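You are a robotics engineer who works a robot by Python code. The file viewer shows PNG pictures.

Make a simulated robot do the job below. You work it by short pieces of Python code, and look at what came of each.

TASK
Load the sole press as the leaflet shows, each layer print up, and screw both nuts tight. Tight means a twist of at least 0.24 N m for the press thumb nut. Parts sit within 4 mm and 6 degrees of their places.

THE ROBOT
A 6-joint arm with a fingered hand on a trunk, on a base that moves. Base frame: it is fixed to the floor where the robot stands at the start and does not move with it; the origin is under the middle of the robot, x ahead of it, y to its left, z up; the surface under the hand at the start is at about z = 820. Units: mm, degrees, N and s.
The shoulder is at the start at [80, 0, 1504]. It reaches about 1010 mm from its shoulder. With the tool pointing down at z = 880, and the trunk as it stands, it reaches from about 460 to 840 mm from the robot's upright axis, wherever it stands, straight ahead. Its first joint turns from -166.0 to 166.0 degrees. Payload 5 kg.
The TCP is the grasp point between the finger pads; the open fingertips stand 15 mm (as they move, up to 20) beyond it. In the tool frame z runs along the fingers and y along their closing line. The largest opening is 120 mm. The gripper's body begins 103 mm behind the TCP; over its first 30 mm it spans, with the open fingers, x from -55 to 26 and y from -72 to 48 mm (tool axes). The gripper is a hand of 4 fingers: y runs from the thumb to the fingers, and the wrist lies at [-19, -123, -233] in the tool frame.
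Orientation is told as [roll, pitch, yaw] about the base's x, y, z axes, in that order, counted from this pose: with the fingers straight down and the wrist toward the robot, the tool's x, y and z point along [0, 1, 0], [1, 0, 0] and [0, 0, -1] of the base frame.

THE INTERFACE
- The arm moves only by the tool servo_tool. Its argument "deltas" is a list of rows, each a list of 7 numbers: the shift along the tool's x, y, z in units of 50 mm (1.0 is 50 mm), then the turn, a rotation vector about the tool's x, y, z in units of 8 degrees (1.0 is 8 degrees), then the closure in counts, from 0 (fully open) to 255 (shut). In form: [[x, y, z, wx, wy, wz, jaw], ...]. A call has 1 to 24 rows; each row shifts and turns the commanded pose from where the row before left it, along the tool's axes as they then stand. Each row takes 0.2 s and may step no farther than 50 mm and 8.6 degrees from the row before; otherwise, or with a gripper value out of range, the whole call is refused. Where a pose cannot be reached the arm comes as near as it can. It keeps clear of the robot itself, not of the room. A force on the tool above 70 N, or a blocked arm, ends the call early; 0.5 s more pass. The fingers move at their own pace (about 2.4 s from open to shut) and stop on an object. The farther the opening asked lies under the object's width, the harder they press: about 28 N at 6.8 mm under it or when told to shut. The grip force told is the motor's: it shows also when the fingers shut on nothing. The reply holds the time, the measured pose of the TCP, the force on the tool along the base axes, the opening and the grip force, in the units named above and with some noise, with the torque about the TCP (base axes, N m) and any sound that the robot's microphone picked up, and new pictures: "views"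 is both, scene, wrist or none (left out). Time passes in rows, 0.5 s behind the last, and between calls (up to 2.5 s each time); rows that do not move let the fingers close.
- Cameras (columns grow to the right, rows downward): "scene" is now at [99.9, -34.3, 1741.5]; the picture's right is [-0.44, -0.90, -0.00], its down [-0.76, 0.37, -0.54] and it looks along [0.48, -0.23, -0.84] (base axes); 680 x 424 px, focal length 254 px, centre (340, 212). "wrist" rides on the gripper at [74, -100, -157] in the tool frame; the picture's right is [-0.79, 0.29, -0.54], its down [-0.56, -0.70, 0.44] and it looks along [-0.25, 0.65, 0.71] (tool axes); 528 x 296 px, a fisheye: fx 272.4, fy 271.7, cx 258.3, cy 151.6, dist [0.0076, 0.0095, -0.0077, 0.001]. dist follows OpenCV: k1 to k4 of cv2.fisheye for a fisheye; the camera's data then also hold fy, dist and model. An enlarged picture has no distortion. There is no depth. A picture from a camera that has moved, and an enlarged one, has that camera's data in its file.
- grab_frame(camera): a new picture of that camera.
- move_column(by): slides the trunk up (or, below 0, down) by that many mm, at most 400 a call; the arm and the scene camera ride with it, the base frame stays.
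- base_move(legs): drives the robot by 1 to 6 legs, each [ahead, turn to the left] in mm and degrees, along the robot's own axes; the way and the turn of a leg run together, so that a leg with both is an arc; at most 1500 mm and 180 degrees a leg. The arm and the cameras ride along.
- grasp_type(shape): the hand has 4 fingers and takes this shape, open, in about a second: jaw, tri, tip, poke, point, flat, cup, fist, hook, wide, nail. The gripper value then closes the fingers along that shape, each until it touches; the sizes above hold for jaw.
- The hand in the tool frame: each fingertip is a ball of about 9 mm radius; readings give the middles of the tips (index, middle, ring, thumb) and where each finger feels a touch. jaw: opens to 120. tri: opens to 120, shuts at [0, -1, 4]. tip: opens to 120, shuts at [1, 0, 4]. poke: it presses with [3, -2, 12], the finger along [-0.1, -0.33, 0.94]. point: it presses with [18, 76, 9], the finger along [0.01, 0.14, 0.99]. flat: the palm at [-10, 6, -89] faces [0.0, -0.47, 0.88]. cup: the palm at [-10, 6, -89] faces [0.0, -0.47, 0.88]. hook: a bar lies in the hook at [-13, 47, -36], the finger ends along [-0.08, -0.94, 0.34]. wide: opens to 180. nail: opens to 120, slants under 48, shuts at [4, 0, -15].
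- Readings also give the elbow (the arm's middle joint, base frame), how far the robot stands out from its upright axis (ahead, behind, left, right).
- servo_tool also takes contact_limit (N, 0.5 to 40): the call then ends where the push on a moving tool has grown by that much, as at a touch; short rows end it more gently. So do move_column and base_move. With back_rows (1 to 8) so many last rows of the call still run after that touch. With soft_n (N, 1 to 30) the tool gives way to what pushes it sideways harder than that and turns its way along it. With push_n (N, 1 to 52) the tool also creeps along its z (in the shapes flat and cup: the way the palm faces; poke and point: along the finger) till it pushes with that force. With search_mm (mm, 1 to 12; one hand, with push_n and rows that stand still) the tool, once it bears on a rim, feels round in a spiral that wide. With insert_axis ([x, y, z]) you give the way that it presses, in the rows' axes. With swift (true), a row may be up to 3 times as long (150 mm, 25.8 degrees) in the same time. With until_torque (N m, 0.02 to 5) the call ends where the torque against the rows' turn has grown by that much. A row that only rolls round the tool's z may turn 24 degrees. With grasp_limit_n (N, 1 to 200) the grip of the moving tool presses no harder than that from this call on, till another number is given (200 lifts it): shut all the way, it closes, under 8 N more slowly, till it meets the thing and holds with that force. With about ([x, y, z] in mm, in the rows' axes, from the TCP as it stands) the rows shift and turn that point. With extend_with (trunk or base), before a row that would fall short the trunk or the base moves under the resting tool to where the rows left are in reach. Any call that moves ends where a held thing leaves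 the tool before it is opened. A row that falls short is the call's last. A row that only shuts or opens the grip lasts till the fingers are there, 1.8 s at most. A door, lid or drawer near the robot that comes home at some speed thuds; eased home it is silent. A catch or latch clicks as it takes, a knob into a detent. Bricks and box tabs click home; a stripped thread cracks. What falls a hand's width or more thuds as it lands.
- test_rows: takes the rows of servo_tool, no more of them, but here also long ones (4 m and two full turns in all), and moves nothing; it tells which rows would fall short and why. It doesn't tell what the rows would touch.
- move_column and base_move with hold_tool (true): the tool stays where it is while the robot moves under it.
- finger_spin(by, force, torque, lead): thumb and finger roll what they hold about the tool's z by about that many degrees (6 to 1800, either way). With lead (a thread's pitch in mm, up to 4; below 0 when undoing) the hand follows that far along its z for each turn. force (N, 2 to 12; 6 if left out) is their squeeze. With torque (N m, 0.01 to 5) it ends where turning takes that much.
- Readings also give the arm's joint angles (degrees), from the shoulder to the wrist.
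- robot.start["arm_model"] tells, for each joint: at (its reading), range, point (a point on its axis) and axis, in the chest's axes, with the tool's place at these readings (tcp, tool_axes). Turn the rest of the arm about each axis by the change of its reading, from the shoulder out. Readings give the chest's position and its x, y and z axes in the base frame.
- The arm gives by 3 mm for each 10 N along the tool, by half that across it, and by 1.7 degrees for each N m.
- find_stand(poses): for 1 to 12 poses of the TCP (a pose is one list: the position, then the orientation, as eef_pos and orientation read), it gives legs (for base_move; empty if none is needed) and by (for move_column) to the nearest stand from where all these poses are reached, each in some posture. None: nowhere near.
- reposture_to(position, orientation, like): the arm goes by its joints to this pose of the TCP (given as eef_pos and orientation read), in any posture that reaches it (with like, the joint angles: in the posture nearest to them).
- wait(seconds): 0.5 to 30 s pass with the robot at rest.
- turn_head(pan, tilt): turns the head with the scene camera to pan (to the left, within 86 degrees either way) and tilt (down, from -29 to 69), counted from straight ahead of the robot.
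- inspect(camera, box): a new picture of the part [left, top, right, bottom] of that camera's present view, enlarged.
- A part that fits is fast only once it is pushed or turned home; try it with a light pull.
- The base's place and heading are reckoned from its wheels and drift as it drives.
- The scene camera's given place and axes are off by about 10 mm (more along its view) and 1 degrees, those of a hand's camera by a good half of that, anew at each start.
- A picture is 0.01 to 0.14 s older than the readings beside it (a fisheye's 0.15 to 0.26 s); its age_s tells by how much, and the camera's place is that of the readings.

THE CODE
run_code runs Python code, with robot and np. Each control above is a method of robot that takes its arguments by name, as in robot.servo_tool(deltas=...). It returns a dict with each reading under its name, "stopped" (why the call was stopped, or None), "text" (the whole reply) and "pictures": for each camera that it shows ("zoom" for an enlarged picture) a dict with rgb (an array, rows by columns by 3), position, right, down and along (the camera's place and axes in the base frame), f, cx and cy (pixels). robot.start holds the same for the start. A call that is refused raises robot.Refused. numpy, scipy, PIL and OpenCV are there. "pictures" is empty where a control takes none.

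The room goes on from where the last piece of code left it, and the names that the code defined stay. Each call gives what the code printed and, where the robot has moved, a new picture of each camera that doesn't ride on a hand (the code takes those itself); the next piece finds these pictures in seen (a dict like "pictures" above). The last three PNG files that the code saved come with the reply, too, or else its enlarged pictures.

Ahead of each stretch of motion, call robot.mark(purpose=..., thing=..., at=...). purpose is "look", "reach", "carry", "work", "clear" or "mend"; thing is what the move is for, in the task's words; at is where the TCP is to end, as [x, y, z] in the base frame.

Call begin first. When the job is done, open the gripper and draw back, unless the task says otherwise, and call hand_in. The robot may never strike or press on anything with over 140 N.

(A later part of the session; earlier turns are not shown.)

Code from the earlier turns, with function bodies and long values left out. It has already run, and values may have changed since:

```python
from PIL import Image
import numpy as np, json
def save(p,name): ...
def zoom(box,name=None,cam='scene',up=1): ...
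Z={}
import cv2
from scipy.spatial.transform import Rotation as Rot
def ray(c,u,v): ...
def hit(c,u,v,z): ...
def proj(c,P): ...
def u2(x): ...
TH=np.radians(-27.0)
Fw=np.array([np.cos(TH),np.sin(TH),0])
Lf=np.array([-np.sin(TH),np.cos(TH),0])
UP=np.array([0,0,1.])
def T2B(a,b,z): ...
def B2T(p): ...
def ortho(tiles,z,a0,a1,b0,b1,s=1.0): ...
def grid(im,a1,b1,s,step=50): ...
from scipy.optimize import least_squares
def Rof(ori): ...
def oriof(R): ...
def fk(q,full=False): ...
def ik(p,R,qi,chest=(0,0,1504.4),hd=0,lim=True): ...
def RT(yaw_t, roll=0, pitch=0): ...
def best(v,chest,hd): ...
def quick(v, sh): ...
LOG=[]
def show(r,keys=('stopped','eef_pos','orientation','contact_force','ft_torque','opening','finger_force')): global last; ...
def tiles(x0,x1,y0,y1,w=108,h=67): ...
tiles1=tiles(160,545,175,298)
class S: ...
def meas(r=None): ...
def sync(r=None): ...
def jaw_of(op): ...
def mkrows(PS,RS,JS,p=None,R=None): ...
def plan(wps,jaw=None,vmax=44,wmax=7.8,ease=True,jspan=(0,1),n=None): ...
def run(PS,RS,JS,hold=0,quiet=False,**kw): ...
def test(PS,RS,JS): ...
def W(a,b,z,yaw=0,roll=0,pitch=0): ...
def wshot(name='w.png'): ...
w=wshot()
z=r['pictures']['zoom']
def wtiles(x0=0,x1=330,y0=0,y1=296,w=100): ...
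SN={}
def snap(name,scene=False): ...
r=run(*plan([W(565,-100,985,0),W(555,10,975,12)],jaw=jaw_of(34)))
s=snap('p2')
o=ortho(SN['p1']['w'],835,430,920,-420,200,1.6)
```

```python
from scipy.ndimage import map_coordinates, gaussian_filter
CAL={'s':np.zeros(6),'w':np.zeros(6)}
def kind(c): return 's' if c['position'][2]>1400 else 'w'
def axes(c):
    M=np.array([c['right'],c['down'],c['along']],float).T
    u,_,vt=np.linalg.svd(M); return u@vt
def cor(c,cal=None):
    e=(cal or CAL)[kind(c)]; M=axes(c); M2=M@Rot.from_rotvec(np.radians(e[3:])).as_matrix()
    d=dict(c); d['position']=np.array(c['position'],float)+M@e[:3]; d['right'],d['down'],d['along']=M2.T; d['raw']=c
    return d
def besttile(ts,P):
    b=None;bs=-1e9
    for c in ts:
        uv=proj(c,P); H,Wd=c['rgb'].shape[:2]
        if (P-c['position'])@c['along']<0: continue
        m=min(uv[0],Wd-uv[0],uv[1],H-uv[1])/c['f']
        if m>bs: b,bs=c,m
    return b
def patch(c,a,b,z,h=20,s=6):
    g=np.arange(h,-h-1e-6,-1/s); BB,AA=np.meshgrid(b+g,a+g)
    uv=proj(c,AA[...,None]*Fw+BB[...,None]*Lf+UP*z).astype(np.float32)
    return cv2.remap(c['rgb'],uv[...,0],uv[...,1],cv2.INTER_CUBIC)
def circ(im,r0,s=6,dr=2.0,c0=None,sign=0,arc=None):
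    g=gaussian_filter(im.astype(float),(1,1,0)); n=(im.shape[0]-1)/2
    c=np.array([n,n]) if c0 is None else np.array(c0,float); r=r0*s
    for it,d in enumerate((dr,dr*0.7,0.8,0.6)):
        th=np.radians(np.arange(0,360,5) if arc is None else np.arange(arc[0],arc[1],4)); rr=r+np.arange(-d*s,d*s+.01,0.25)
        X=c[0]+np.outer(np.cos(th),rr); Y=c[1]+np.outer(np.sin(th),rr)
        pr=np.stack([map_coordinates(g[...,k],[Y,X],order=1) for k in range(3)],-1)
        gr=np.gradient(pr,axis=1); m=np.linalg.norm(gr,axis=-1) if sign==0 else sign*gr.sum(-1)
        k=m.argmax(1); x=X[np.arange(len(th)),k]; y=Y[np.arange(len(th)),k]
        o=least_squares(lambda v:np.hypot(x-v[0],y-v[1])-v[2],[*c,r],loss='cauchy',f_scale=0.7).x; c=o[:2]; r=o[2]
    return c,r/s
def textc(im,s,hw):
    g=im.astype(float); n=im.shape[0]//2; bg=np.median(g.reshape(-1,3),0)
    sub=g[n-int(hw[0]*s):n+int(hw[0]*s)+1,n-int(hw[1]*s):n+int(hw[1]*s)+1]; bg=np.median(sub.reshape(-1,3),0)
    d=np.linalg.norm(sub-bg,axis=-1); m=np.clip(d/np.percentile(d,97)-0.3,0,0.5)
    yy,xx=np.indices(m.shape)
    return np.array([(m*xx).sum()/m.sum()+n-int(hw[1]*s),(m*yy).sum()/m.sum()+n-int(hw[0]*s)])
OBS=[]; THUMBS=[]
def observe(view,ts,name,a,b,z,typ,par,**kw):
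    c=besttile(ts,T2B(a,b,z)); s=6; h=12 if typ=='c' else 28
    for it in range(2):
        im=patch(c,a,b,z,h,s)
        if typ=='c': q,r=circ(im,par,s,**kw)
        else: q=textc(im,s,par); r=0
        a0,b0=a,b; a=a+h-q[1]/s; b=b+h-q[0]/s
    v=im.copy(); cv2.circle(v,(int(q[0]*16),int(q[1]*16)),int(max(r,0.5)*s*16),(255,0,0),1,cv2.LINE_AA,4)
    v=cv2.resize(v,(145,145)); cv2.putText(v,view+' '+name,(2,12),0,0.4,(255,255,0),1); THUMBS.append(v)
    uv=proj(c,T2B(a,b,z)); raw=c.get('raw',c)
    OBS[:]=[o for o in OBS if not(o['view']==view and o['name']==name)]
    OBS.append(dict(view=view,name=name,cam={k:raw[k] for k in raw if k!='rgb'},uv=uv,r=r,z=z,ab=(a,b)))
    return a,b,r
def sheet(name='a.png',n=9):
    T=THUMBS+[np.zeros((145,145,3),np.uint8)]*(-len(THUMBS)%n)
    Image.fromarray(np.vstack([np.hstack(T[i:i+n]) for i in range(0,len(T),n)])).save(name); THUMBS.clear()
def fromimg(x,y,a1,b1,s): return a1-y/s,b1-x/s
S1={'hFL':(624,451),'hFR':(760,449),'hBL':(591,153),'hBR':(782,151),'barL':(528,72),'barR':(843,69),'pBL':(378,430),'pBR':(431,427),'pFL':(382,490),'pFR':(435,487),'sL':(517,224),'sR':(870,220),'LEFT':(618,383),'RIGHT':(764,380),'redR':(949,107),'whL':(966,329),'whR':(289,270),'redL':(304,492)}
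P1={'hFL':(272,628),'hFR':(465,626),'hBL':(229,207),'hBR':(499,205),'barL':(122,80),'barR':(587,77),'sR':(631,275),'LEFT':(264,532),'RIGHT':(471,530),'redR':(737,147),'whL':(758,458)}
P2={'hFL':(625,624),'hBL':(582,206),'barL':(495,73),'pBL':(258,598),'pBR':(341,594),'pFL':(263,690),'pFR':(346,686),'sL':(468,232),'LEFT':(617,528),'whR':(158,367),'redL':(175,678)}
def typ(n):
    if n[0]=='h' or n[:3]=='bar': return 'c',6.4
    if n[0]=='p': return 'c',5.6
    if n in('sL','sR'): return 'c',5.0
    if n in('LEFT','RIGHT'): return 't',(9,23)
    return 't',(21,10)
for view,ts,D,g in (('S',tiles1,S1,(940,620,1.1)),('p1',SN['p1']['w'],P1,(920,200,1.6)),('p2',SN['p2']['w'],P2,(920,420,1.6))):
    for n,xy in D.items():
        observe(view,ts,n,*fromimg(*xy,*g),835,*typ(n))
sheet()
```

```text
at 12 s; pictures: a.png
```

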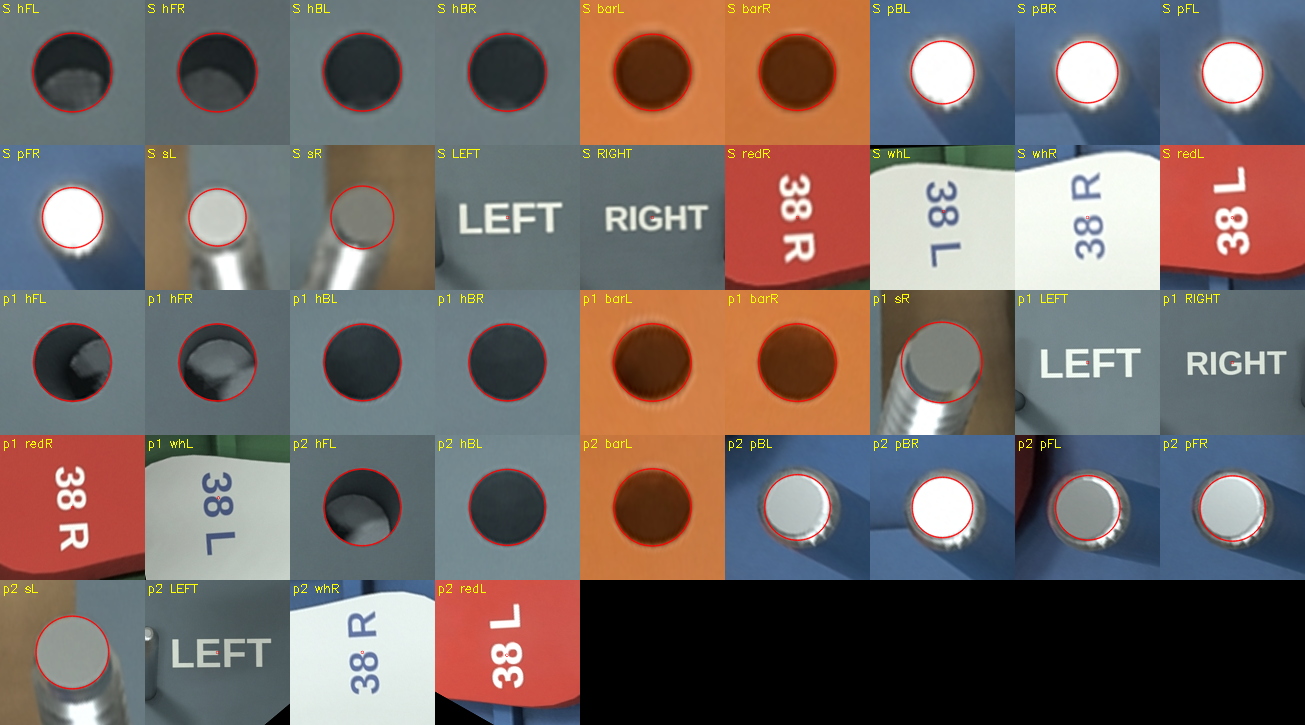

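```python
PLATE={'hFL','hFR','hBL','hBR','LEFT','RIGHT'}
PRI=[]  # (name, axis(0=a,1=b,2=z), value, sigma)
EXTRA=[]
PTS={}
def ba(verbose=True,sp=0.3,sr=0.06):
    names=sorted({o['name'] for o in OBS}); names=[n for n in names if sum(o['name']==n for o in OBS)>=2 or n in PLATE]
    ob=[o for o in OBS if o['name'] in names]; views=sorted({o['view'] for o in ob})
    X0=[PTS.get(n,np.r_[np.mean([o['ab'] for o in ob if o['name']==n],0),835]) for n in names]
    x0=np.r_[CAL['s'],CAL['w'],np.zeros(6*len(views)),np.ravel(X0)]
    nv=12+6*len(views)
    M=np.array([axes(o['cam']) for o in ob]); C=np.array([o['cam']['position'] for o in ob],float)
    D=np.array([[(o['uv'][0]-o['cam']['cx'])/o['cam']['f'],(o['uv'][1]-o['cam']['cy'])/o['cam']['f'],1] for o in ob]); D/=np.linalg.norm(D,axis=1)[:,None]
    K=np.array([0 if kind(o['cam'])=='s' else 1 for o in ob]); V=np.array([views.index(o['view']) for o in ob]); N=np.array([names.index(o['name']) for o in ob])
    sg=np.array([(0.2 if o['name'][0]=='h' or o['name'][:3]=='bar' else 0.35)*(1.3 if k==0 else 1) for o,k in zip(ob,K)])
    pl=[i for i,n in enumerate(names) if n in PLATE]
    def geo(x):
        E=x[:12].reshape(2,6)[K]+x[12:nv].reshape(-1,6)[V]; X=x[nv:].reshape(-1,3)
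        P=X[N,0,None]*Fw+X[N,1,None]*Lf+X[N,2,None]*UP
        d=np.einsum('nij,nj->ni',M,Rot.from_rotvec(np.radians(E[:,3:])).apply(D)); c=C+np.einsum('nij,nj->ni',M,E[:,:3])
        v=P-c; return v-d*(v*d).sum(1)[:,None],X
    def f(x):
        e,X=geo(x)
        r=[(e/sg[:,None]).ravel(),x[:6]/[8,8,14,1,1,1],x[6:12]/[4,4,6,.55,.55,.55],(x[12:nv].reshape(-1,6)/[sp,sp,sp,sr,sr,sr]).ravel(),(X[pl,2]-X[pl,2].mean())/0.05]
        r.append([(X[names.index(n),k]-v)/s for n,k,v,s in PRI if n in names])
        for g in EXTRA: r.append(g(x[:6],x[6:12]))
        return np.concatenate(r)
    s=least_squares(f,x0,loss='soft_l1',f_scale=2.0); x=s.x
    sd=np.sqrt(np.diag(np.linalg.pinv(s.jac.T@s.jac)))
    CAL['s'],CAL['w']=x[:6].copy(),x[6:12].copy(); e,X=geo(x)
    for i,n in enumerate(names): PTS[n]=X[i].copy()
    if verbose:
        print('scene',x[:6],sd[:6]); print('wrist',x[6:12],sd[6:12]); print('cost',2*s.cost,len(ob))
        for i,v in enumerate(views): print(v,x[12+6*i:18+6*i])
        for i,n in enumerate(names): print(n.ljust(6),X[i],'+-',sd[nv+3*i:nv+3*i+3],'res',np.linalg.norm(e[N==i],axis=1))
    return s
_=ba()
```

```text
scene [ 3.92  1.35 20.2  -0.23  1.11  0.27] [2.8  4.74 5.27 0.22 0.3  0.34]
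wrist [-3.12 -4.4  -3.86 -0.19  0.46  0.06] [3.39 3.84 5.89 0.28 0.22 0.31]
cost 13.184799625594929 40
S [ 0.01  0.    0.01 -0.    0.    0.  ]
p1 [-0.01 -0.02  0.07 -0.02  0.01  0.03]
p2 [-0.01 -0.01 -0.08  0.02 -0.01 -0.03]
LEFT   [589.9   38.72 838.26] +- [6.5  4.07 7.66] res [0.18 0.07 0.16]
RIGHT  [590.68 -89.71 838.26] +- [6.37 3.83 7.66] res [0.17 0.09]
barL   [845.9  109.96 858.43] +- [9.85 5.98 7.45] res [0.03 0.02 0.03]
barR   [ 848.46 -161.3   857.84] +- [9.8  5.7  7.67] res [0.01 0.  ]
hBL    [791.97  58.46 838.26] +- [9.17 5.42 7.66] res [0.03 0.03 0.02]
hBR    [ 793.04 -110.13  838.26] +- [8.96 5.21 7.66] res [0.09 0.06]
hFL    [529.32  32.97 838.26] +- [5.74 3.68 7.66] res [0.03 0.01 0.02]
hFR    [529.95 -86.95 838.26] +- [5.63 3.43 7.66] res [0.08 0.04]
pBL    [533.35 238.7  873.58] +- [6.23 5.3  7.44] res [0.05 0.03]
pBR    [536.07 193.83 873.39] +- [6.19 4.92 7.7 ] res [0.21 0.13]
pFL    [483.66 236.15 873.49] +- [5.64 5.06 7.39] res [0.13 0.07]
pFR    [485.63 190.95 873.76] +- [5.54 4.63 7.53] res [0.18 0.11]
redL   [493.84 315.53 836.27] +- [6.02 5.95 7.63] res [0.26 0.15]
redR   [ 834.63 -261.45  833.98] +- [9.88 6.15 8.29] res [0.04 0.02]
sL     [659.69 109.37 940.56] +- [7.56 4.78 6.91] res [0.13 0.08]
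sR     [ 662.29 -162.24  938.6 ] +- [8.37 4.68 8.55] res [0.13 0.07]
whL    [ 643.74 -274.64  831.89] +- [7.42 5.23 8.83] res [0.56 0.33]
whR    [692.61 326.14 835.71] +- [8.38 6.87 7.73] res [0.4  0.23]
at 12 s; pictures: none, as the robot has not moved
```

```python
def tipview(ts,pose,tips,idx=(0,1,3),h=22,s=8,name='a.png'):
    p,R=pose; out=[]
    for i in idx:
        P=p+R@np.array(tips[i]); c=besttile([cor(t) for t in ts],P)
        d=P-c['position']; D=np.linalg.norm(d); d/=D
        ex=np.cross(c['down'],d); ex/=np.linalg.norm(ex); ey=np.cross(d,ex)
        g=np.arange(-h,h+1e-6,1/s); X,Y=np.meshgrid(g,g)
        uv=proj(c,P+X[...,None]*ex+Y[...,None]*ey).astype(np.float32)
        im=cv2.remap(c['rgb'],uv[...,0],uv[...,1],cv2.INTER_CUBIC); im=(255*(im/255.)**0.7).astype(np.uint8)
        raw=im.copy()
        cv2.circle(im,(h*s,h*s),9*s,(255,0,0),1,cv2.LINE_AA); cv2.drawMarker(im,(h*s,h*s),(255,0,0),0,8,1)
        out.append((im,raw,c,P,ex,ey))
    return out
# tool pose from the hand camera's stated place
w0=robot.start
c0=SN['p1']['full']; p1,R1=meas(SN['p1']['last'])
CM=R1.T@axes(c0); CT=R1.T@(c0['position']-p1); print(CM,CT)
def toolpose(c):
    R=axes(c)@CM.T; return np.array(c['position'])-R@CT,R
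for n in('p1','p2'):
    p,R=toolpose(SN[n]['full']); print(n,p,oriof(R),SN[n]['last']['eef_pos'],SN[n]['last']['orientation'])
TV={n:tipview(SN[n]['w'],toolpose(SN[n]['full']),SN[n]['last']['fingertips']) for n in('p1','p2')}
Image.fromarray(np.vstack([np.hstack([o[0] for o in TV[n]]) for n in TV])).save('a.png')
```

```text
[[-0.79 -0.56 -0.25]
 [ 0.29 -0.7   0.66]
 [-0.54  0.44  0.71]] [  74.8  -101.24 -158.03]
p1 [ 404.6 -429.3  994.8] [ -0.2   0.3 -39.1] [404.6, -429.3, 994.8] [-0.2, 0.3, -39.1]
p2 [ 500.46 -242.26  972.22] [ -0.1    0.28 -15.09] [498.9, -240.5, 972.8] [0.0, 0.2, -15.0]
at 12 s; pictures: a.png
```

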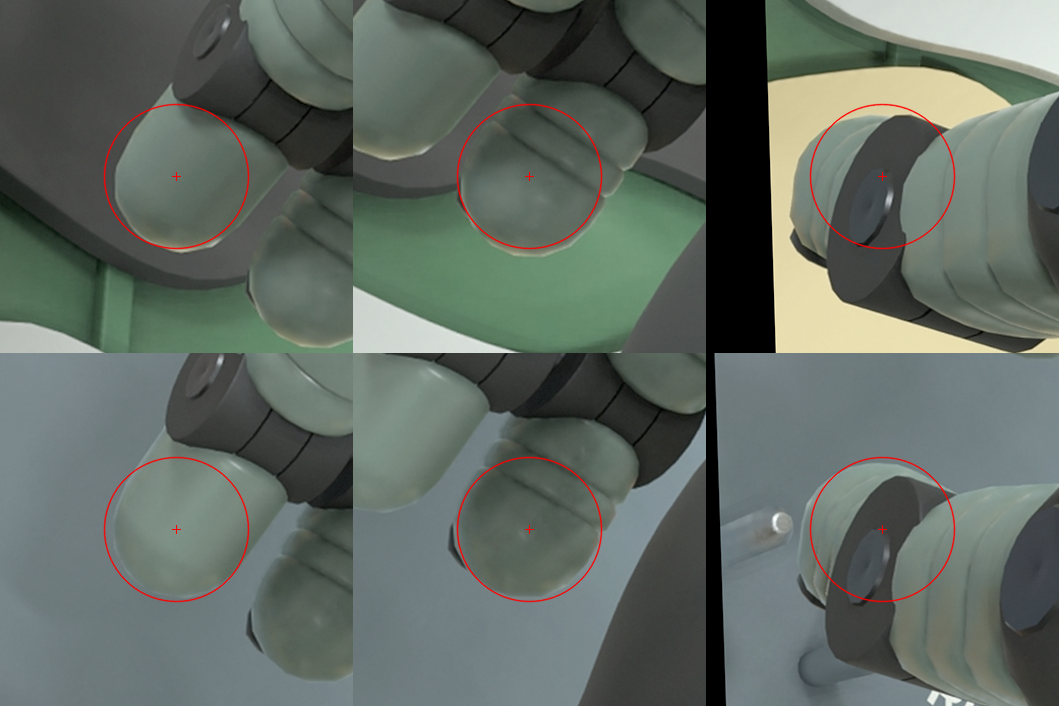

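```python
CT=np.array([73.7,-100.3,-157.1])
l1=[l for l in LOG if l['head pan, tilt'][1]==55.0][0]
SN['p1']['pose']=toolpose(SN['p1']['full']); SN['p2']['pose']=toolpose(SN['p2']['full'])
TV={n:tipview(SN[n]['w'],SN[n]['pose'],SN[n]['last']['fingertips'],idx=(0,1)) for n in('p1','p2')}
TV['h1']=tipview([Z['hand1']],meas(l1),l1['fingertips'],idx=(0,3))
TV['h2']=tipview([Z['hand2']],SN['p1']['pose'],SN['p1']['last']['fingertips'],idx=(0,3))
Image.fromarray(np.vstack([np.hstack([o[0] for n in ns for o in TV[n]]) for ns in(('p1','p2'),('h1','h2'))])).save('a.png')
```

```text
at 12 s; pictures: a.png
```

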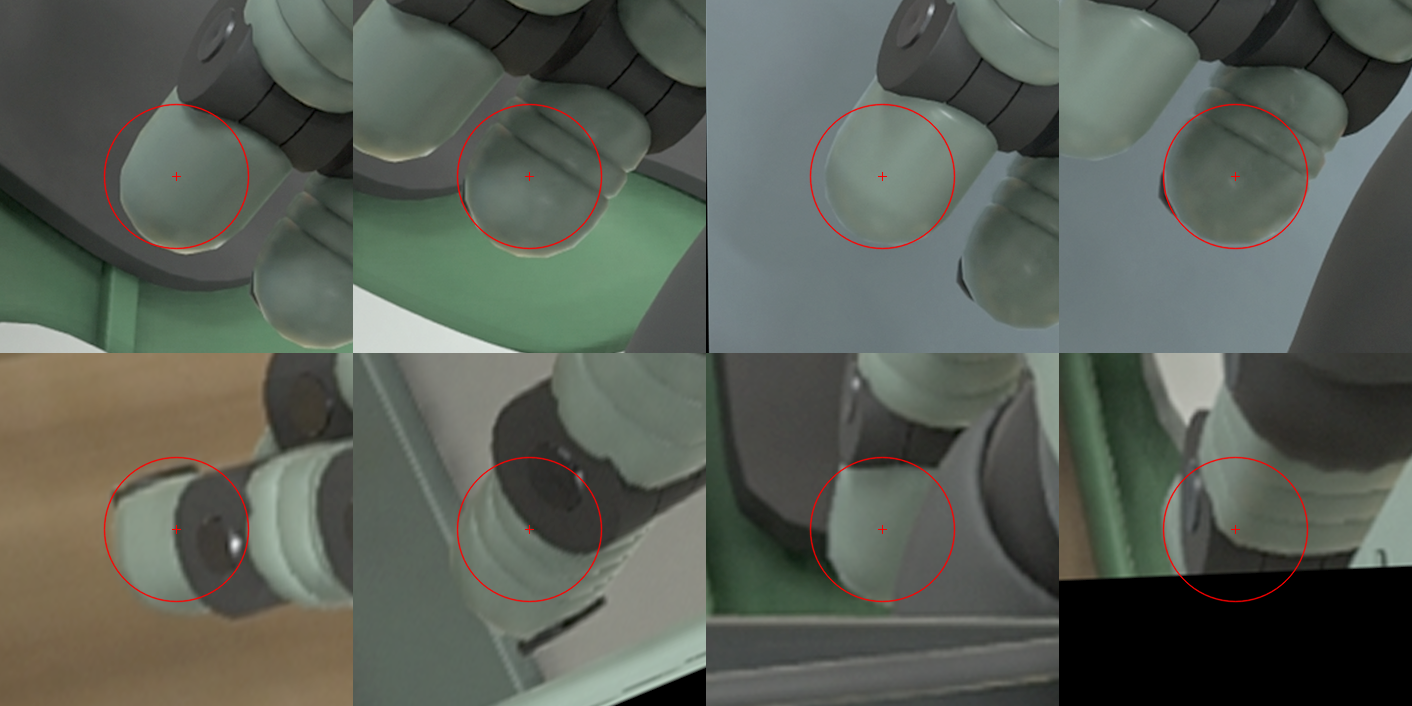

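```python
TIPOBS=[]
def addtip(o,off,sg):
    im,raw,c,P,ex,ey=o; uv=proj(c,P+off[0]*ex+off[1]*ey); r=c['raw']
    D=np.array([(uv[0]-r['cx'])/r['f'],(uv[1]-r['cy'])/r['f'],1]); D/=np.linalg.norm(D)
    TIPOBS.append((kind(r),axes(r),np.array(r['position']),D,P,sg))
for o,off,sg in ((TV['p1'][0],(1.5,1.2),1),(TV['p1'][1],(.8,1.4),1),(TV['p2'][0],(1.4,.4),1),(TV['p2'][1],(.3,-.1),1),(TV['h1'][0],(.1,1.7),1.5),(TV['h1'][1],(-.3,3),2.5),(TV['h2'][0],(1.6,1.0),1.2)): addtip(o,off,sg)
def tipres(es,ew):
    out=[]
    for k,M,C,D,P,sg in TIPOBS:
        e=es if k=='s' else ew; d=M@Rot.from_rotvec(np.radians(e[3:])).apply(D); v=P-C-M@e[:3]
        out.append((v-d*(v@d))/sg)
    return np.concatenate(out)
EXTRA[:]=[tipres]
_=ba(); print(tipres(CAL['s'],CAL['w']).reshape(-1,3))
```

```text
scene [ 3.39  1.21 18.88 -0.25  0.99  0.03] [2.45 2.84 2.44 0.21 0.2  0.17]
wrist [-3.86 -4.92 -6.37 -0.06  0.35 -0.14] [0.66 0.85 3.67 0.2  0.14 0.16]
cost 15.960607223874417 40
S [-0.01  0.03  0.02 -0.01 -0.01  0.01]
p1 [ 0.04 -0.03  0.08 -0.01  0.02  0.02]
p2 [-0.03 -0.02 -0.09  0.02 -0.01 -0.03]
LEFT   [587.93  40.58 840.54] +- [3.09 1.19 4.25] res [0.18 0.07 0.16]
RIGHT  [589.31 -87.59 840.54] +- [2.81 1.63 4.25] res [0.2  0.11]
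barL   [843.07 112.84 860.62] +- [4.65 1.72 4.21] res [0.01 0.03 0.02]
barR   [ 846.86 -157.85  860.14] +- [4.42 2.62 4.44] res [0. 0.]
hBL    [789.47  61.19 840.54] +- [4.27 1.67 4.25] res [0.02 0.02 0.02]
hBR    [ 791.36 -107.05  840.54] +- [3.92 2.22 4.25] res [0.09 0.06]
hFL    [527.5   34.57 840.54] +- [2.77 1.06 4.25] res [0.03 0.02 0.02]
hFR    [528.69 -85.11 840.54] +- [2.49 1.47 4.25] res [0.11 0.06]
pBL    [530.68 240.03 875.5 ] +- [3.38 1.61 4.44] res [0.04 0.02]
pBR    [533.62 195.24 875.3 ] +- [3.36 1.55 4.81] res [0.2  0.12]
pFL    [481.07 237.25 875.45] +- [3.1  1.51 4.35] res [0.1  0.06]
pFR    [483.24 192.12 875.74] +- [3.01 1.36 4.54] res [0.21 0.12]
redL   [490.86 316.54 838.26] +- [3.35 1.9  4.46] res [0.26 0.15]
redR   [ 833.58 -257.9   836.3 ] +- [4.79 3.33 5.21] res [0.06 0.04]
sL     [657.45 111.47 942.43] +- [3.96 1.19 4.07] res [0.16 0.09]
sR     [ 661.66 -159.79  940.06] +- [4.86 2.49 6.06] res [0.11 0.07]
whL    [ 643.29 -272.08  833.92] +- [3.37 3.15 5.71] res [0.53 0.31]
whR    [689.17 327.94 837.83] +- [4.48 2.09 4.64] res [0.44 0.25]
[[ 0.39  0.35 -0.15]
 [ 0.5  -0.06  0.21]
 [-0.32  0.21 -0.33]
 [-0.7  -0.61  0.04]
 [-0.26 -0.08  0.1 ]
 [ 0.25 -0.34  0.2 ]
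 [ 0.22 -0.06  0.13]]
at 12 s; pictures: none, as the robot has not moved
```

```python
S.p,S.R=np.array(T2B(555,10,975)),RT(12)
pl=plan([W(510,130,945,28),W(483,192,902,38)],jaw=jaw_of(30)); print(test(*pl))
r=run(*pl,views='wrist'); print(r['fingertips'],r['joint angles'],r['chest position'])
c=r['pictures']['wrist']; p,R=meas(r); print(R.T@(c['position']-p))
```

```text
every row is in reach
fingertips at the last pose, as now bent (base frame): [[539.0, -32.0, 897.0], [544.0, -54.0, 897.0], [517.0, -81.0, 968.0], [497.0, -50.0, 899.0]]
{'stopped': None, 'eef_pos': [517.3, -47.4, 900.8], 'orientation': [-0.1, 0.2, 10.9], 'contact_force': [-0.2, 0.3, -0.3], 'ft_torque': [-0.01, -0.02, 0.04], 'opening': 29.7, 'finger_force': 0.0} T [482.4 192.6 900.8]
[[11.0, 24.8, 5.5], [-11.5, 24.2, 5.3], [-32.6, -8.1, -65.5], [0.5, -25.0, 4.7]] [-18.6, -12.1, 0.0, 136.0, 9.9, -88.3, -14.1] [74.5, -30.0, 1383.8]
[  73.56  -99.48 -158.98]
at 14 s; pictures: scene
```

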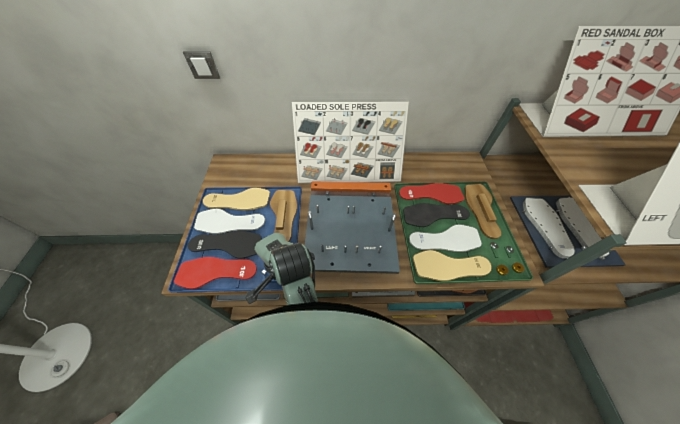

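```python
def where():
    c=robot.grab_frame(camera='wrist')['pictures']['wrist']; p,R=toolpose(c)
    print('at rest T',B2T(p),'ori',oriof(R)-[0,0,np.degrees(TH)],' minus command',B2T(p-S.p)); return p,R
s=snap('p3'); s['pose']=where()
o=ortho([cor(c) for c in s['w']],875.5,430,720,100,420,3); Image.fromarray(grid(o,720,420,3)).save('a.png')
```

```text
at rest T [483.07 192.54 902.59] ori [-0.14  0.29 37.79]  minus command [0.07 0.54 0.59]
at 14 s; pictures: w.png, a.png
```

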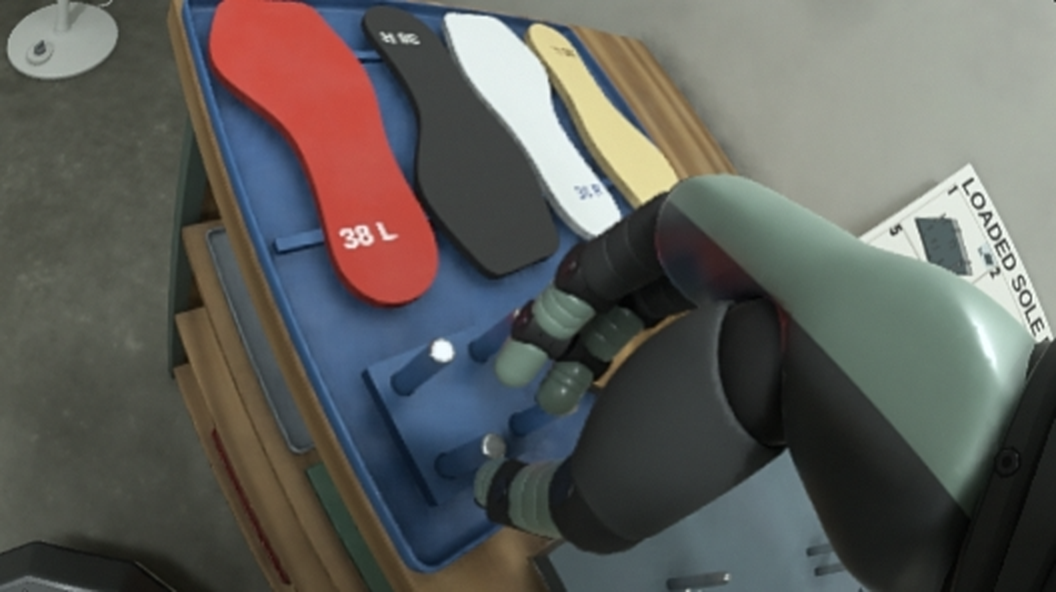

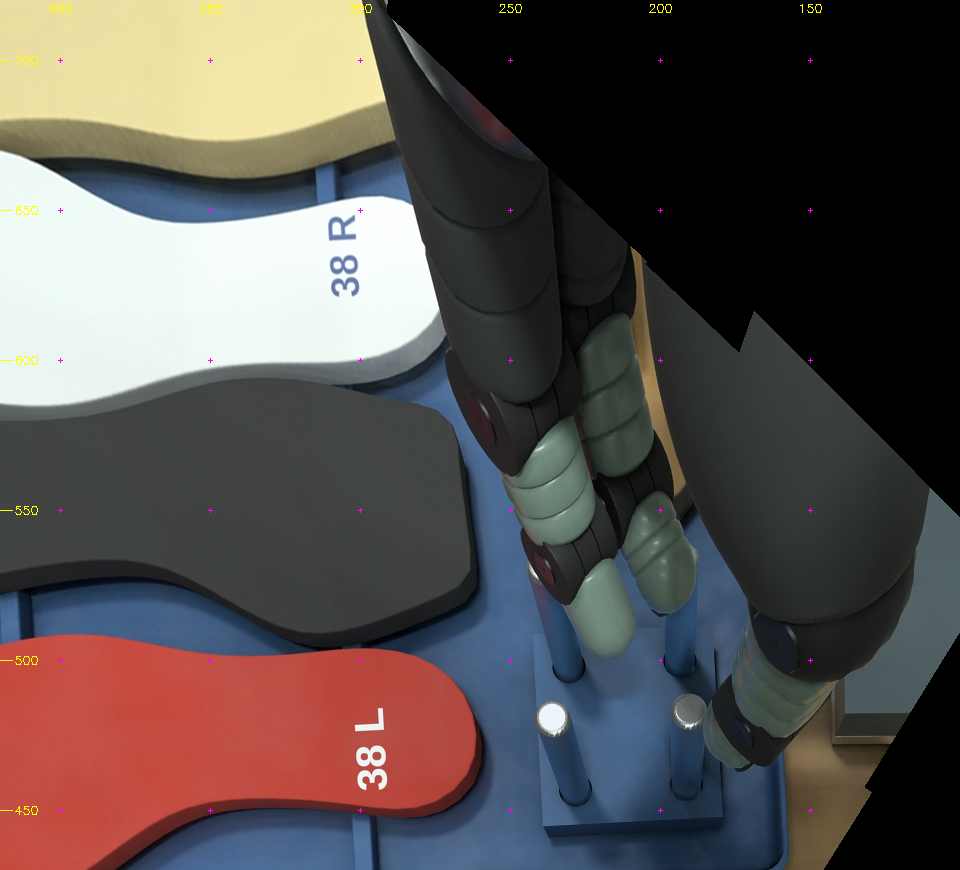

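```python
print(c['position'],SN['p3']['full']['position'])
ts=[cor(t) for t in SN['p3']['w']]
print(observe('p3',ts,'pFL',*fromimg(552,717,720,420,3),875.5,'c',4.8,dr=1.2))
print(observe('p3',ts,'pFR',*fromimg(689,710,720,420,3),875.5,'c',4.8,dr=1.2))
print(observe('p3',ts,'redL',491,316,838,'t',(21,10)))
print(observe('p3',ts,'whR',689,327,838,'t',(21,10)))
t1=[cor(t) for t in tiles1]
def gl(P,z): return P
# the two other prints of the left tray, from the head camera and from here
for n,xy in dict(blkR=(113,392),tanL=(97,167)).items():
    a,b=fromimg(*xy,940,620,1.1); a,b,_=observe('S',tiles1,n,a,b,835,'t',(21,10))
    o=OBS[-1]; P=B2T(hit(cor(o['cam']),*o['uv'],838 if n=='blkR' else 842)); print(n,P)
    if n=='blkR': print(observe('p3',ts,n,*P,'t',(21,10)))
sheet()
_=ba(sp=0.5)
```

```text
[ 406.2    6.4 1060. ] [ 406.2    6.4 1060. ]
(np.float64(481.13976933202343), np.float64(236.1267601535873), np.float64(4.435110895466807))
(np.float64(483.97356594789244), np.float64(189.83159292280487), np.float64(4.966758123266309))
(np.float64(490.8419735703835), np.float64(316.37083172626586), 0)
(np.float64(690.368655597613), np.float64(327.819778398196), 0)
blkR [582.77 481.75 838.  ]
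(np.float64(584.2152849016528), np.float64(483.155442796236), 0)
tanL [779.52 491.41 842.  ]
scene [ 5.45  0.65 20.04 -0.31  0.89  0.03] [2.31 2.78 1.79 0.2  0.17 0.17]
wrist [-3.27 -4.77 -5.21 -0.06  0.23 -0.15] [0.63 0.81 3.36 0.19 0.12 0.16]
cost 20.523161424745098 46
S [-0.01  0.03  0.09 -0.   -0.01  0.  ]
p1 [ 0.03 -0.08  0.27 -0.01  0.02  0.02]
p2 [ 0.14  0.18 -0.57  0.02  0.   -0.02]
p3 [-0.09 -0.2   0.23 -0.   -0.01 -0.  ]
LEFT   [588.22  40.1  839.98] +- [2.97 0.92 3.97] res [0.21 0.06 0.16]
RIGHT  [589.66 -88.02 839.98] +- [2.67 1.41 3.97] res [0.18 0.1 ]
barL   [843.09 112.55 860.01] +- [4.51 1.4  3.88] res [0.05 0.04 0.04]
barR   [ 847.04 -157.96  859.26] +- [4.26 2.41 4.24] res [0.01 0.  ]
blkR   [581.79 480.02 839.7 ] +- [4.14 2.5  4.04] res [0.14 0.08]
hBL    [789.51  60.89 839.98] +- [4.14 1.37 3.97] res [0.03 0.01 0.03]
hBR    [ 791.36 -107.22  839.98] +- [3.73 2.   3.97] res [0.1  0.07]
hFL    [527.82  34.03 839.98] +- [2.64 0.8  3.97] res [0.08 0.02 0.03]
hFR    [529.1  -85.6  839.98] +- [2.36 1.25 3.97] res [0.1  0.05]
pBL    [530.59 239.12 875.84] +- [3.26 1.38 4.07] res [0.04 0.02]
pBR    [533.5  194.36 875.74] +- [3.25 1.33 4.47] res [0.21 0.12]
pFL    [481.01 236.14 876.05] +- [2.95 1.04 3.7 ] res [0.14 0.11 0.07]
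pFR    [482.8  190.43 877.76] +- [2.82 0.82 3.67] res [0.52 0.13 0.27]
redL   [490.83 315.91 838.27] +- [3.21 1.54 3.93] res [0.32 0.15 0.1 ]
redR   [ 833.85 -257.88  835.32] +- [4.64 3.12 5.06] res [0.07 0.04]
sL     [657.53 110.89 942.14] +- [3.89 0.98 3.84] res [0.07 0.04]
sR     [ 661.9  -160.15  939.53] +- [4.84 2.39 6.03] res [0.12 0.07]
whL    [ 643.75 -272.26  833.11] +- [3.31 3.01 5.66] res [0.56 0.32]
whR    [688.88 327.35 837.95] +- [4.23 1.44 3.9 ] res [0.39 0.26 0.2 ]
at 14 s; pictures: a.png
```

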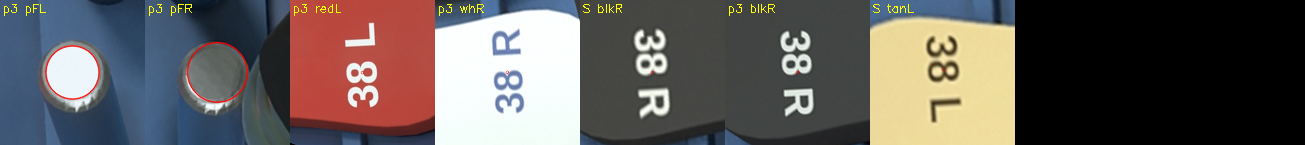

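```python
R=RT(38); pin=T2B(483.3,190.8,868)
r=run(*plan([(pin-2.4*R[:,1],R)],vmax=16),contact_limit=6)
if not r['stopped']:
    r=run([S.p],[S.R],[255],grasp_limit_n=12); print(r['text'])
```

```text
{'stopped': None, 'eef_pos': [513.8, -48.7, 867.2], 'orientation': [0.0, 0.2, 10.9], 'contact_force': [-0.4, 0.0, -0.1], 'ft_torque': [-0.03, 0.05, 0.02], 'opening': 29.7, 'finger_force': 0.1} T [479.9 189.9 867.2]
  off command by [-1.09  1.17 -0.8 ]
{'stopped': None, 'eef_pos': [514.2, -48.7, 867.5], 'orientation': [0.0, 0.1, 10.9], 'contact_force': [-0.3, 0.1, 0.3], 'ft_torque': [-0.04, 0.02, -0.01], 'opening': 2.5, 'finger_force': 11.6} T [480.3 190.  867.5]
  > touch: [[4.9, 2.5, 4.4], [-6.6, 5.6, 5.0], -, [-0.4, -4.3, 2.5]]
time_s: 17.0
eef_pos: [514.2, -48.7, 867.5]
orientation: [0.0, 0.1, 10.9]
contact_force: [-0.3, 0.1, 0.3]
mean force: [0.06, 0.07, 0.33]
ft_torque: [-0.04, 0.02, -0.01]
opening: 2.5
finger_force: 11.6
shape: tri
fingertips: [[11.6, 4.4, 3.9], [-11.0, 9.8, 4.2], [-32.4, -8.6, -68.9], [1.4, -12.2, 3.3]]
touch: [[4.9, 2.5, 4.4], [-6.6, 5.6, 5.0], -, [-0.4, -4.3, 2.5]]
joint angles: [-18.0, -15.0, 0.0, 132.0, 10.6, -81.5, -15.8]
elbow: [80.1, -54.7, 980.3]
joints allow a turn about the tool's z of: [80.0, -60.0]
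trunk travel left (down, up): [-663.0, 177.0]
robot x, y, heading: [76.6, -31.3, -24.7]
stands out: [475.0, 296.0, 338.0, 338.0]
chest position: [74.7, -30.0, 1383.8]
chest axes: [[0.9092, -0.4164, -0.0001], [0.4164, 0.9092, -0.0001], [0.0001, 0.0, 1.0]]
head pan, tilt: [-0.1, 55.0]
at 17 s; pictures: scene
```

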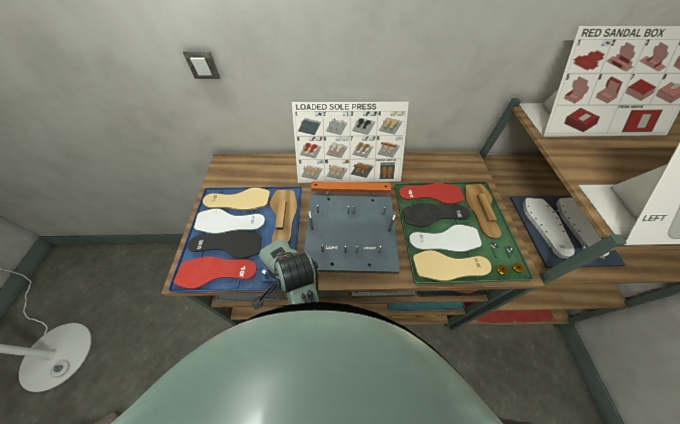

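```python
def circ3(t):
    t=np.array(t)[:,:2]; A=np.c_[2*t,np.ones(len(t))]; s=np.linalg.lstsq(A,(t**2).sum(1),rcond=None)[0]; return s[:2],np.sqrt(s[2]+s[:2]@s[:2])
print(last['touch']); off,rr=circ3([t for t in last['touch'] if t is not None and not isinstance(t,str)]); print(off,rr)
robot.mark(purpose='carry',thing='first locating pin',at=list(T2B(528,34,880)))
R=RT(8); tgt=T2B(528,34,900)-R@np.r_[off,0]
pl=plan([(S.p+[0,0,16],S.R),(S.p+[0,0,34],S.R),W(505,120,915,24),(tgt,R)],vmax=36); print(test(*pl))
r=run(*pl); print(r.get('touch'),r['fingertips'],r['joint angles'])
```

```text
[[4.9, 2.5, 4.4], [-6.6, 5.6, 5.0], None, [-0.4, -4.3, 2.5]]
[-1.41  1.96] 6.337821134555084
every row is in reach
fingertips at the last pose, as now bent (base frame): [[493.0, -198.0, 895.0], [491.0, -220.0, 894.0], [467.0, -235.0, 967.0], [474.0, -202.0, 896.0]]
{'stopped': None, 'eef_pos': [482.6, -206.1, 900.1], 'orientation': [0.1, 0.3, -18.9], 'contact_force': [0.3, 0.0, -0.1], 'ft_torque': [0.02, 0.02, 0.05], 'opening': 1.4, 'finger_force': 12.0} T [523.6  35.5 900.1]
  > touch: [[3.7, 3.2, 4.7], [-6.8, 5.9, 3.7], -, [-1.1, -2.2, 2.9]]
  off command by [-1.9   1.34  0.1 ]
[[3.7, 3.2, 4.7], [-6.8, 5.9, 3.7], None, [-1.1, -2.2, 2.9]] [[11.6, 4.4, 3.9], [-11.0, 9.8, 4.2], [-33.1, -4.0, -78.0], [1.2, -10.7, 2.5]] [5.5, -13.6, 0.0, 136.8, 6.8, -87.0, -9.4]
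at 19 s; pictures: scene
```

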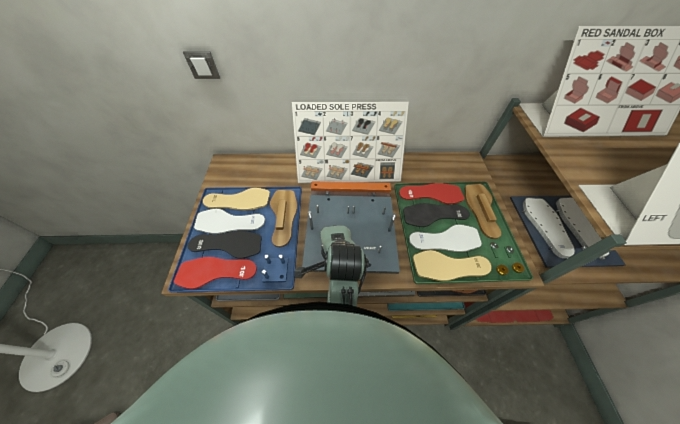

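```python
s=snap('p4'); s['pose']=where()
z=zoom([190,160,320,290],'a.png',cam='wrist',up=2)
```

```text
at rest T [524.41  34.98 899.69] ori [0.01 0.29 7.96]  minus command [-1.46 -0.15 -0.31]
at 19 s; pictures: w.png, a.png
```

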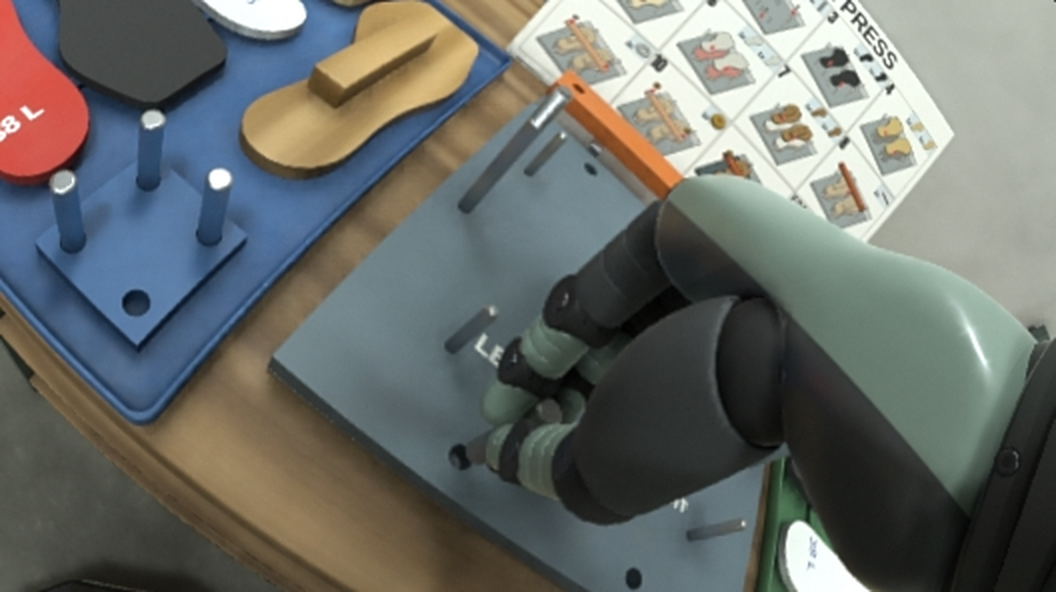

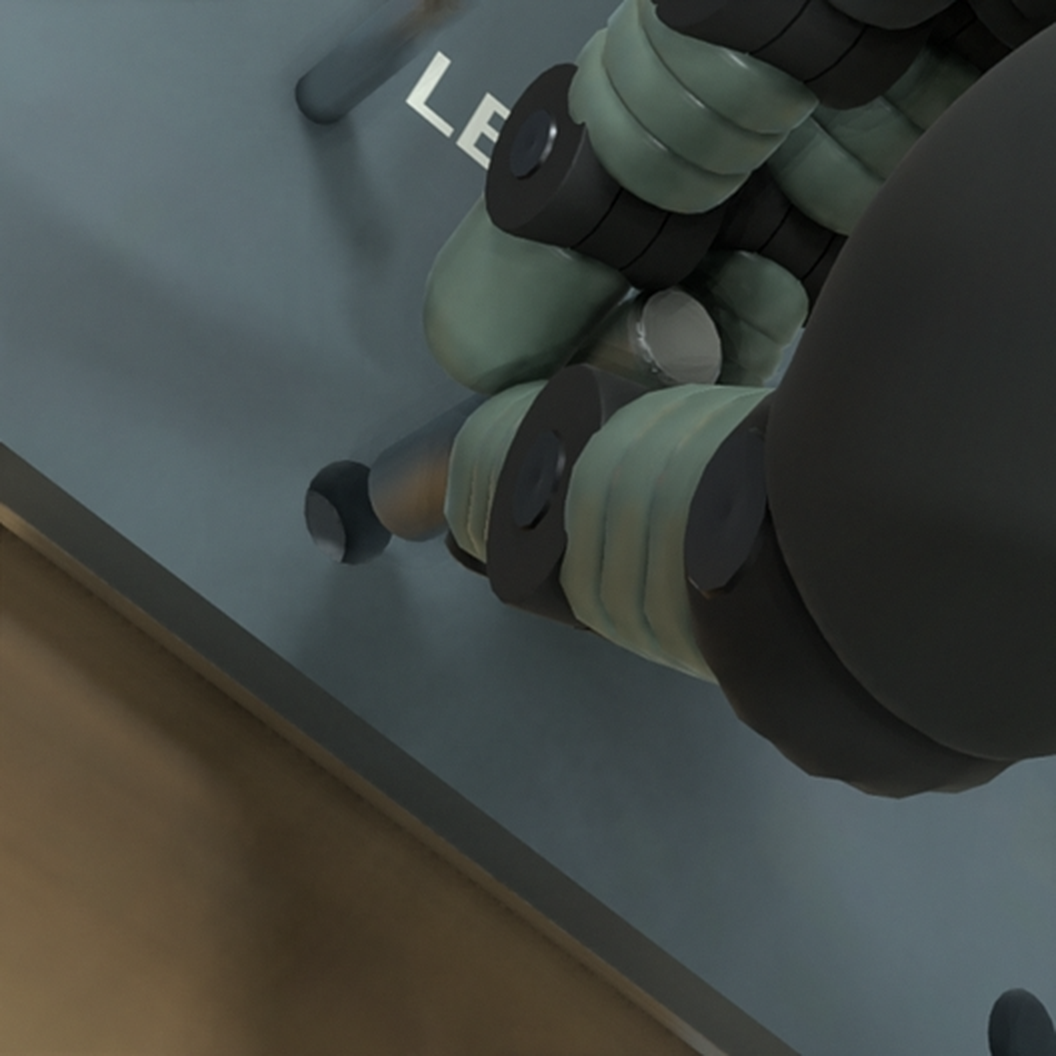

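```python
def auto(view,ts,names):
    tc=[cor(t) for t in ts]
    for n in names:
        t,par=typ(n)
        if t=='c': par={'h':6.35,'b':6.25,'p':4.45,'s':4.0}[n[0]]
        try: observe(view,tc,n,*PTS[n],t,par,**({'dr':1.2} if t=='c' else {}))
        except Exception as e: print(n,e)
auto('p4',SN['p4']['w'],['hFL','hFR','hBL','barL','pFL','pBL','pBR','sL'])
# contact of the first grip as a sighting of the first pin
g=[l for l in LOG if l.get('touch') and l['touch'][0] is not None][0]; p,R=meas(g); c3=B2T(p+R@np.r_[off,0]); print('pin by touch',c3)
PRI[:]=[('pFR',0,c3[0],1.2),('pFR',1,c3[1],1.2)]
sheet('b.png'); _=ba(sp=0.5)
zc=cor(z); p,R=SN['p4']['pose']
def toolpt(zc,uv,zt,pose):
    p,R=pose; o=R.T@(zc['position']-p); d=R.T@ray(zc,*uv); return o+d*(zt-o[2])/d[2]
for zt in(-10,-8.5,-7): print('top',toolpt(zc,u2((682,338)),zt,(p,R)))
ims=[]
for zt in(38,42,46):
    q=toolpt(zc,u2((417,484)),zt,(p,R)); P=B2T(p+R@q); im=patch(zc,*P,12,12)
    cc,rr=circ(im,6,12,dr=1.2,arc=(60,230)); cv2.circle(im,(int(cc[0]),int(cc[1])),int(rr*12),(255,0,0),1); ims.append(im)
    Pb=P+[12-cc[1]/12,12-cc[0]/12,0]; print(zt,Pb,rr,R.T@(T2B(*Pb)-p))
Image.fromarray(np.hstack(ims)).save('a.png')
```

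```text
pin by touch [482.68 190.14 867.5 ]
scene [ 6.26  0.13 20.05 -0.36  0.84  0.03] [2.1  2.32 1.55 0.17 0.15 0.11]
wrist [-3.09 -4.55 -5.47  0.01  0.18 -0.15] [0.59 0.67 1.49 0.13 0.1  0.1 ]
cost 31.296379903005892 54
S [ 0.01  0.03  0.09 -0.   -0.01  0.  ]
p1 [ 0.08  0.06  0.28 -0.05  0.03  0.01]
p2 [ 0.18  0.42 -0.56 -0.02  0.02 -0.02]
p3 [-0.12 -0.03  0.19 -0.02 -0.01  0.  ]
p4 [-0.06 -0.64  0.03  0.12 -0.03  0.  ]
LEFT   [587.55  40.   840.71] +- [1.24 0.66 1.82] res [0.21 0.11 0.2 ]
RIGHT  [589.03 -87.98 840.71] +- [1.21 0.81 1.82] res [0.18 0.1 ]
barL   [842.12 112.51 860.56] +- [2.05 0.98 1.82] res [0.04 0.1  0.02 0.08]
barR   [ 846.02 -157.64  859.88] +- [2.56 1.24 2.36] res [0.02 0.01]
blkR   [581.16 479.85 840.11] +- [1.97 1.95 2.34] res [0.13 0.08]
hBL    [788.49  60.85 840.71] +- [1.87 0.88 1.82] res [0.03 0.02 0.09 0.06]
hBR    [ 790.36 -107.01  840.71] +- [1.83 1.03 1.82] res [0.11 0.07]
hFL    [527.25  33.96 840.71] +- [1.08 0.59 1.82] res [0.11 0.1  0.04 0.15]
hFR    [528.56 -85.68 840.72] +- [1.04 0.74 1.82] res [0.1  0.1  0.14]
pBL    [530.19 238.65 876.41] +- [1.4  1.09 2.13] res [0.26 0.14 0.31]
pBR    [533.4  194.51 875.06] +- [1.45 0.98 2.34] res [0.18 0.17 0.08]
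pFL    [480.55 235.92 876.36] +- [1.2  0.77 1.82] res [0.09 0.11 0.06 0.09]
pFR    [482.45 190.25 877.94] +- [1.07 0.62 1.73] res [0.53 0.1  0.23]
redL   [490.36 315.72 838.59] +- [1.34 1.1  2.04] res [0.31 0.17 0.09]
redR   [ 832.93 -257.41  835.88] +- [3.43 1.89 3.45] res [0.11 0.07]
sL     [657.53 110.94 941.92] +- [1.64 0.71 1.7 ] res [0.1  0.19 0.21]
sR     [ 661.94 -160.26  939.14] +- [3.87 1.61 4.89] res [0.11 0.06]
whL    [ 643.45 -272.16  833.16] +- [2.41 2.14 4.24] res [0.54 0.31]
whR    [688.42 327.35 838.14] +- [1.89 1.21 2.01] res [0.44 0.29 0.21]
top [ -2.46   3.64 -10.  ]
top [-3.27  4.68 -8.5 ]
top [-4.09  5.72 -7.  ]
38 [522.49  34.45 861.69] 5.747086765371421 [-0.27 -1.78 38.01]
42 [524.65  33.15 857.68] 5.836530522426647 [-1.86  0.19 42.01]
46 [526.84  31.82 853.67] 5.9490892550854815 [-3.48  2.2  46.01]
at 19 s; pictures: b.png, a.png
```

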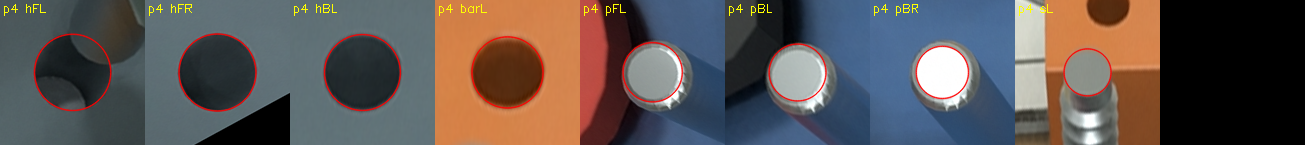

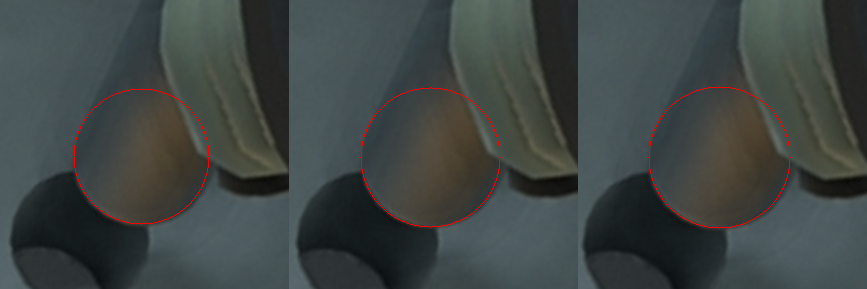

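```python
robot.mark(purpose='work',thing='first locating pin into its hole',at=list(T2B(525,37,876)))
d=T2B(0.3,2.2,0); p0=S.p.copy()
PS=[p0+d+[0,0,-k] for k in(4,8,11,14,17,20,23,26,29)]
r=run(PS,[S.R]*len(PS),[255]*len(PS),contact_limit=4); print(r['text'])
```

```text
{'stopped': "stopped in row 6: the force on the tool changed by as much as was asked; the commanded pose now lies on the row's line, as far along as the tool got", 'eef_pos': [485.9, -204.9, 884.6], 'orientation': [-0.2, 0.1, -18.9], 'contact_force': [0.6, 0.4, -0.3], 'ft_torque': [0.02, -0.02, 0.0], 'opening': 1.1, 'finger_force': 12.2} T [526.   38.  884.6]
  > touch: [[3.6, 2.8, 4.4], [-6.3, 5.8, 5.0], -, [-0.7, -4.0, 2.6]]
time_s: 20.7
eef_pos: [485.9, -204.9, 884.6]
orientation: [-0.2, 0.1, -18.9]
contact_force: [0.6, 0.4, -0.3]
ft_torque: [0.02, -0.02, 0.0]
opening: 1.1
finger_force: 12.2
shape: tri
fingertips: [[11.0, 4.1, 3.6], [-11.0, 9.8, 4.2], [-33.1, -4.0, -78.0], [-0.1, -10.7, 2.9]]
touch: [[3.6, 2.8, 4.4], [-6.3, 5.8, 5.0], -, [-0.7, -4.0, 2.6]]
joint angles: [4.7, -14.5, 0.0, 134.7, 6.2, -83.8, -9.1]
elbow: [91.0, -33.1, 979.7]
joints allow a turn about the tool's z of: [70.0, -70.0]
trunk travel left (down, up): [-663.0, 177.0]
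robot x, y, heading: [76.6, -31.3, -24.7]
stands out: [510.0, 296.0, 338.0, 338.0]
chest position: [74.4, -29.9, 1383.8]
chest axes: [[0.9092, -0.4164, 0.0001], [0.4164, 0.9092, 0.0], [-0.0001, 0.0, 1.0]]
head pan, tilt: [-0.1, 55.0]
stopped in row 6: the force on the tool changed by as much as was asked; the commanded pose now lies on the row's line, as far along as the tool got
at 21 s; pictures: scene
```

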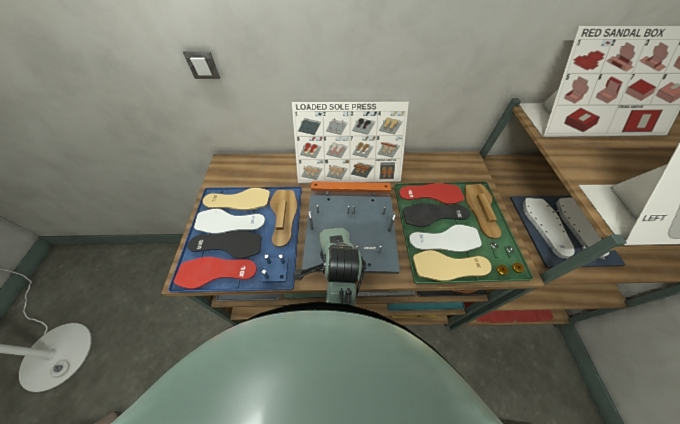

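```python
pose=where()
z=zoom([205,185,285,265],'a.png',cam='wrist',up=2); zc=cor(z)
im=patch(zc,527.25,33.96,840.7,16,20); cv2.circle(im,(320,320),int(6.35*20),(255,0,0),1); Image.fromarray((255*(im/255.)**0.7).astype(np.uint8)).save('b.png')
```

```text
at rest T [524.04  37.8  884.73] ori [-0.12  0.3   7.95]  minus command [-1.92 -0.23  0.13]
at 21 s; pictures: a.png, b.png
```

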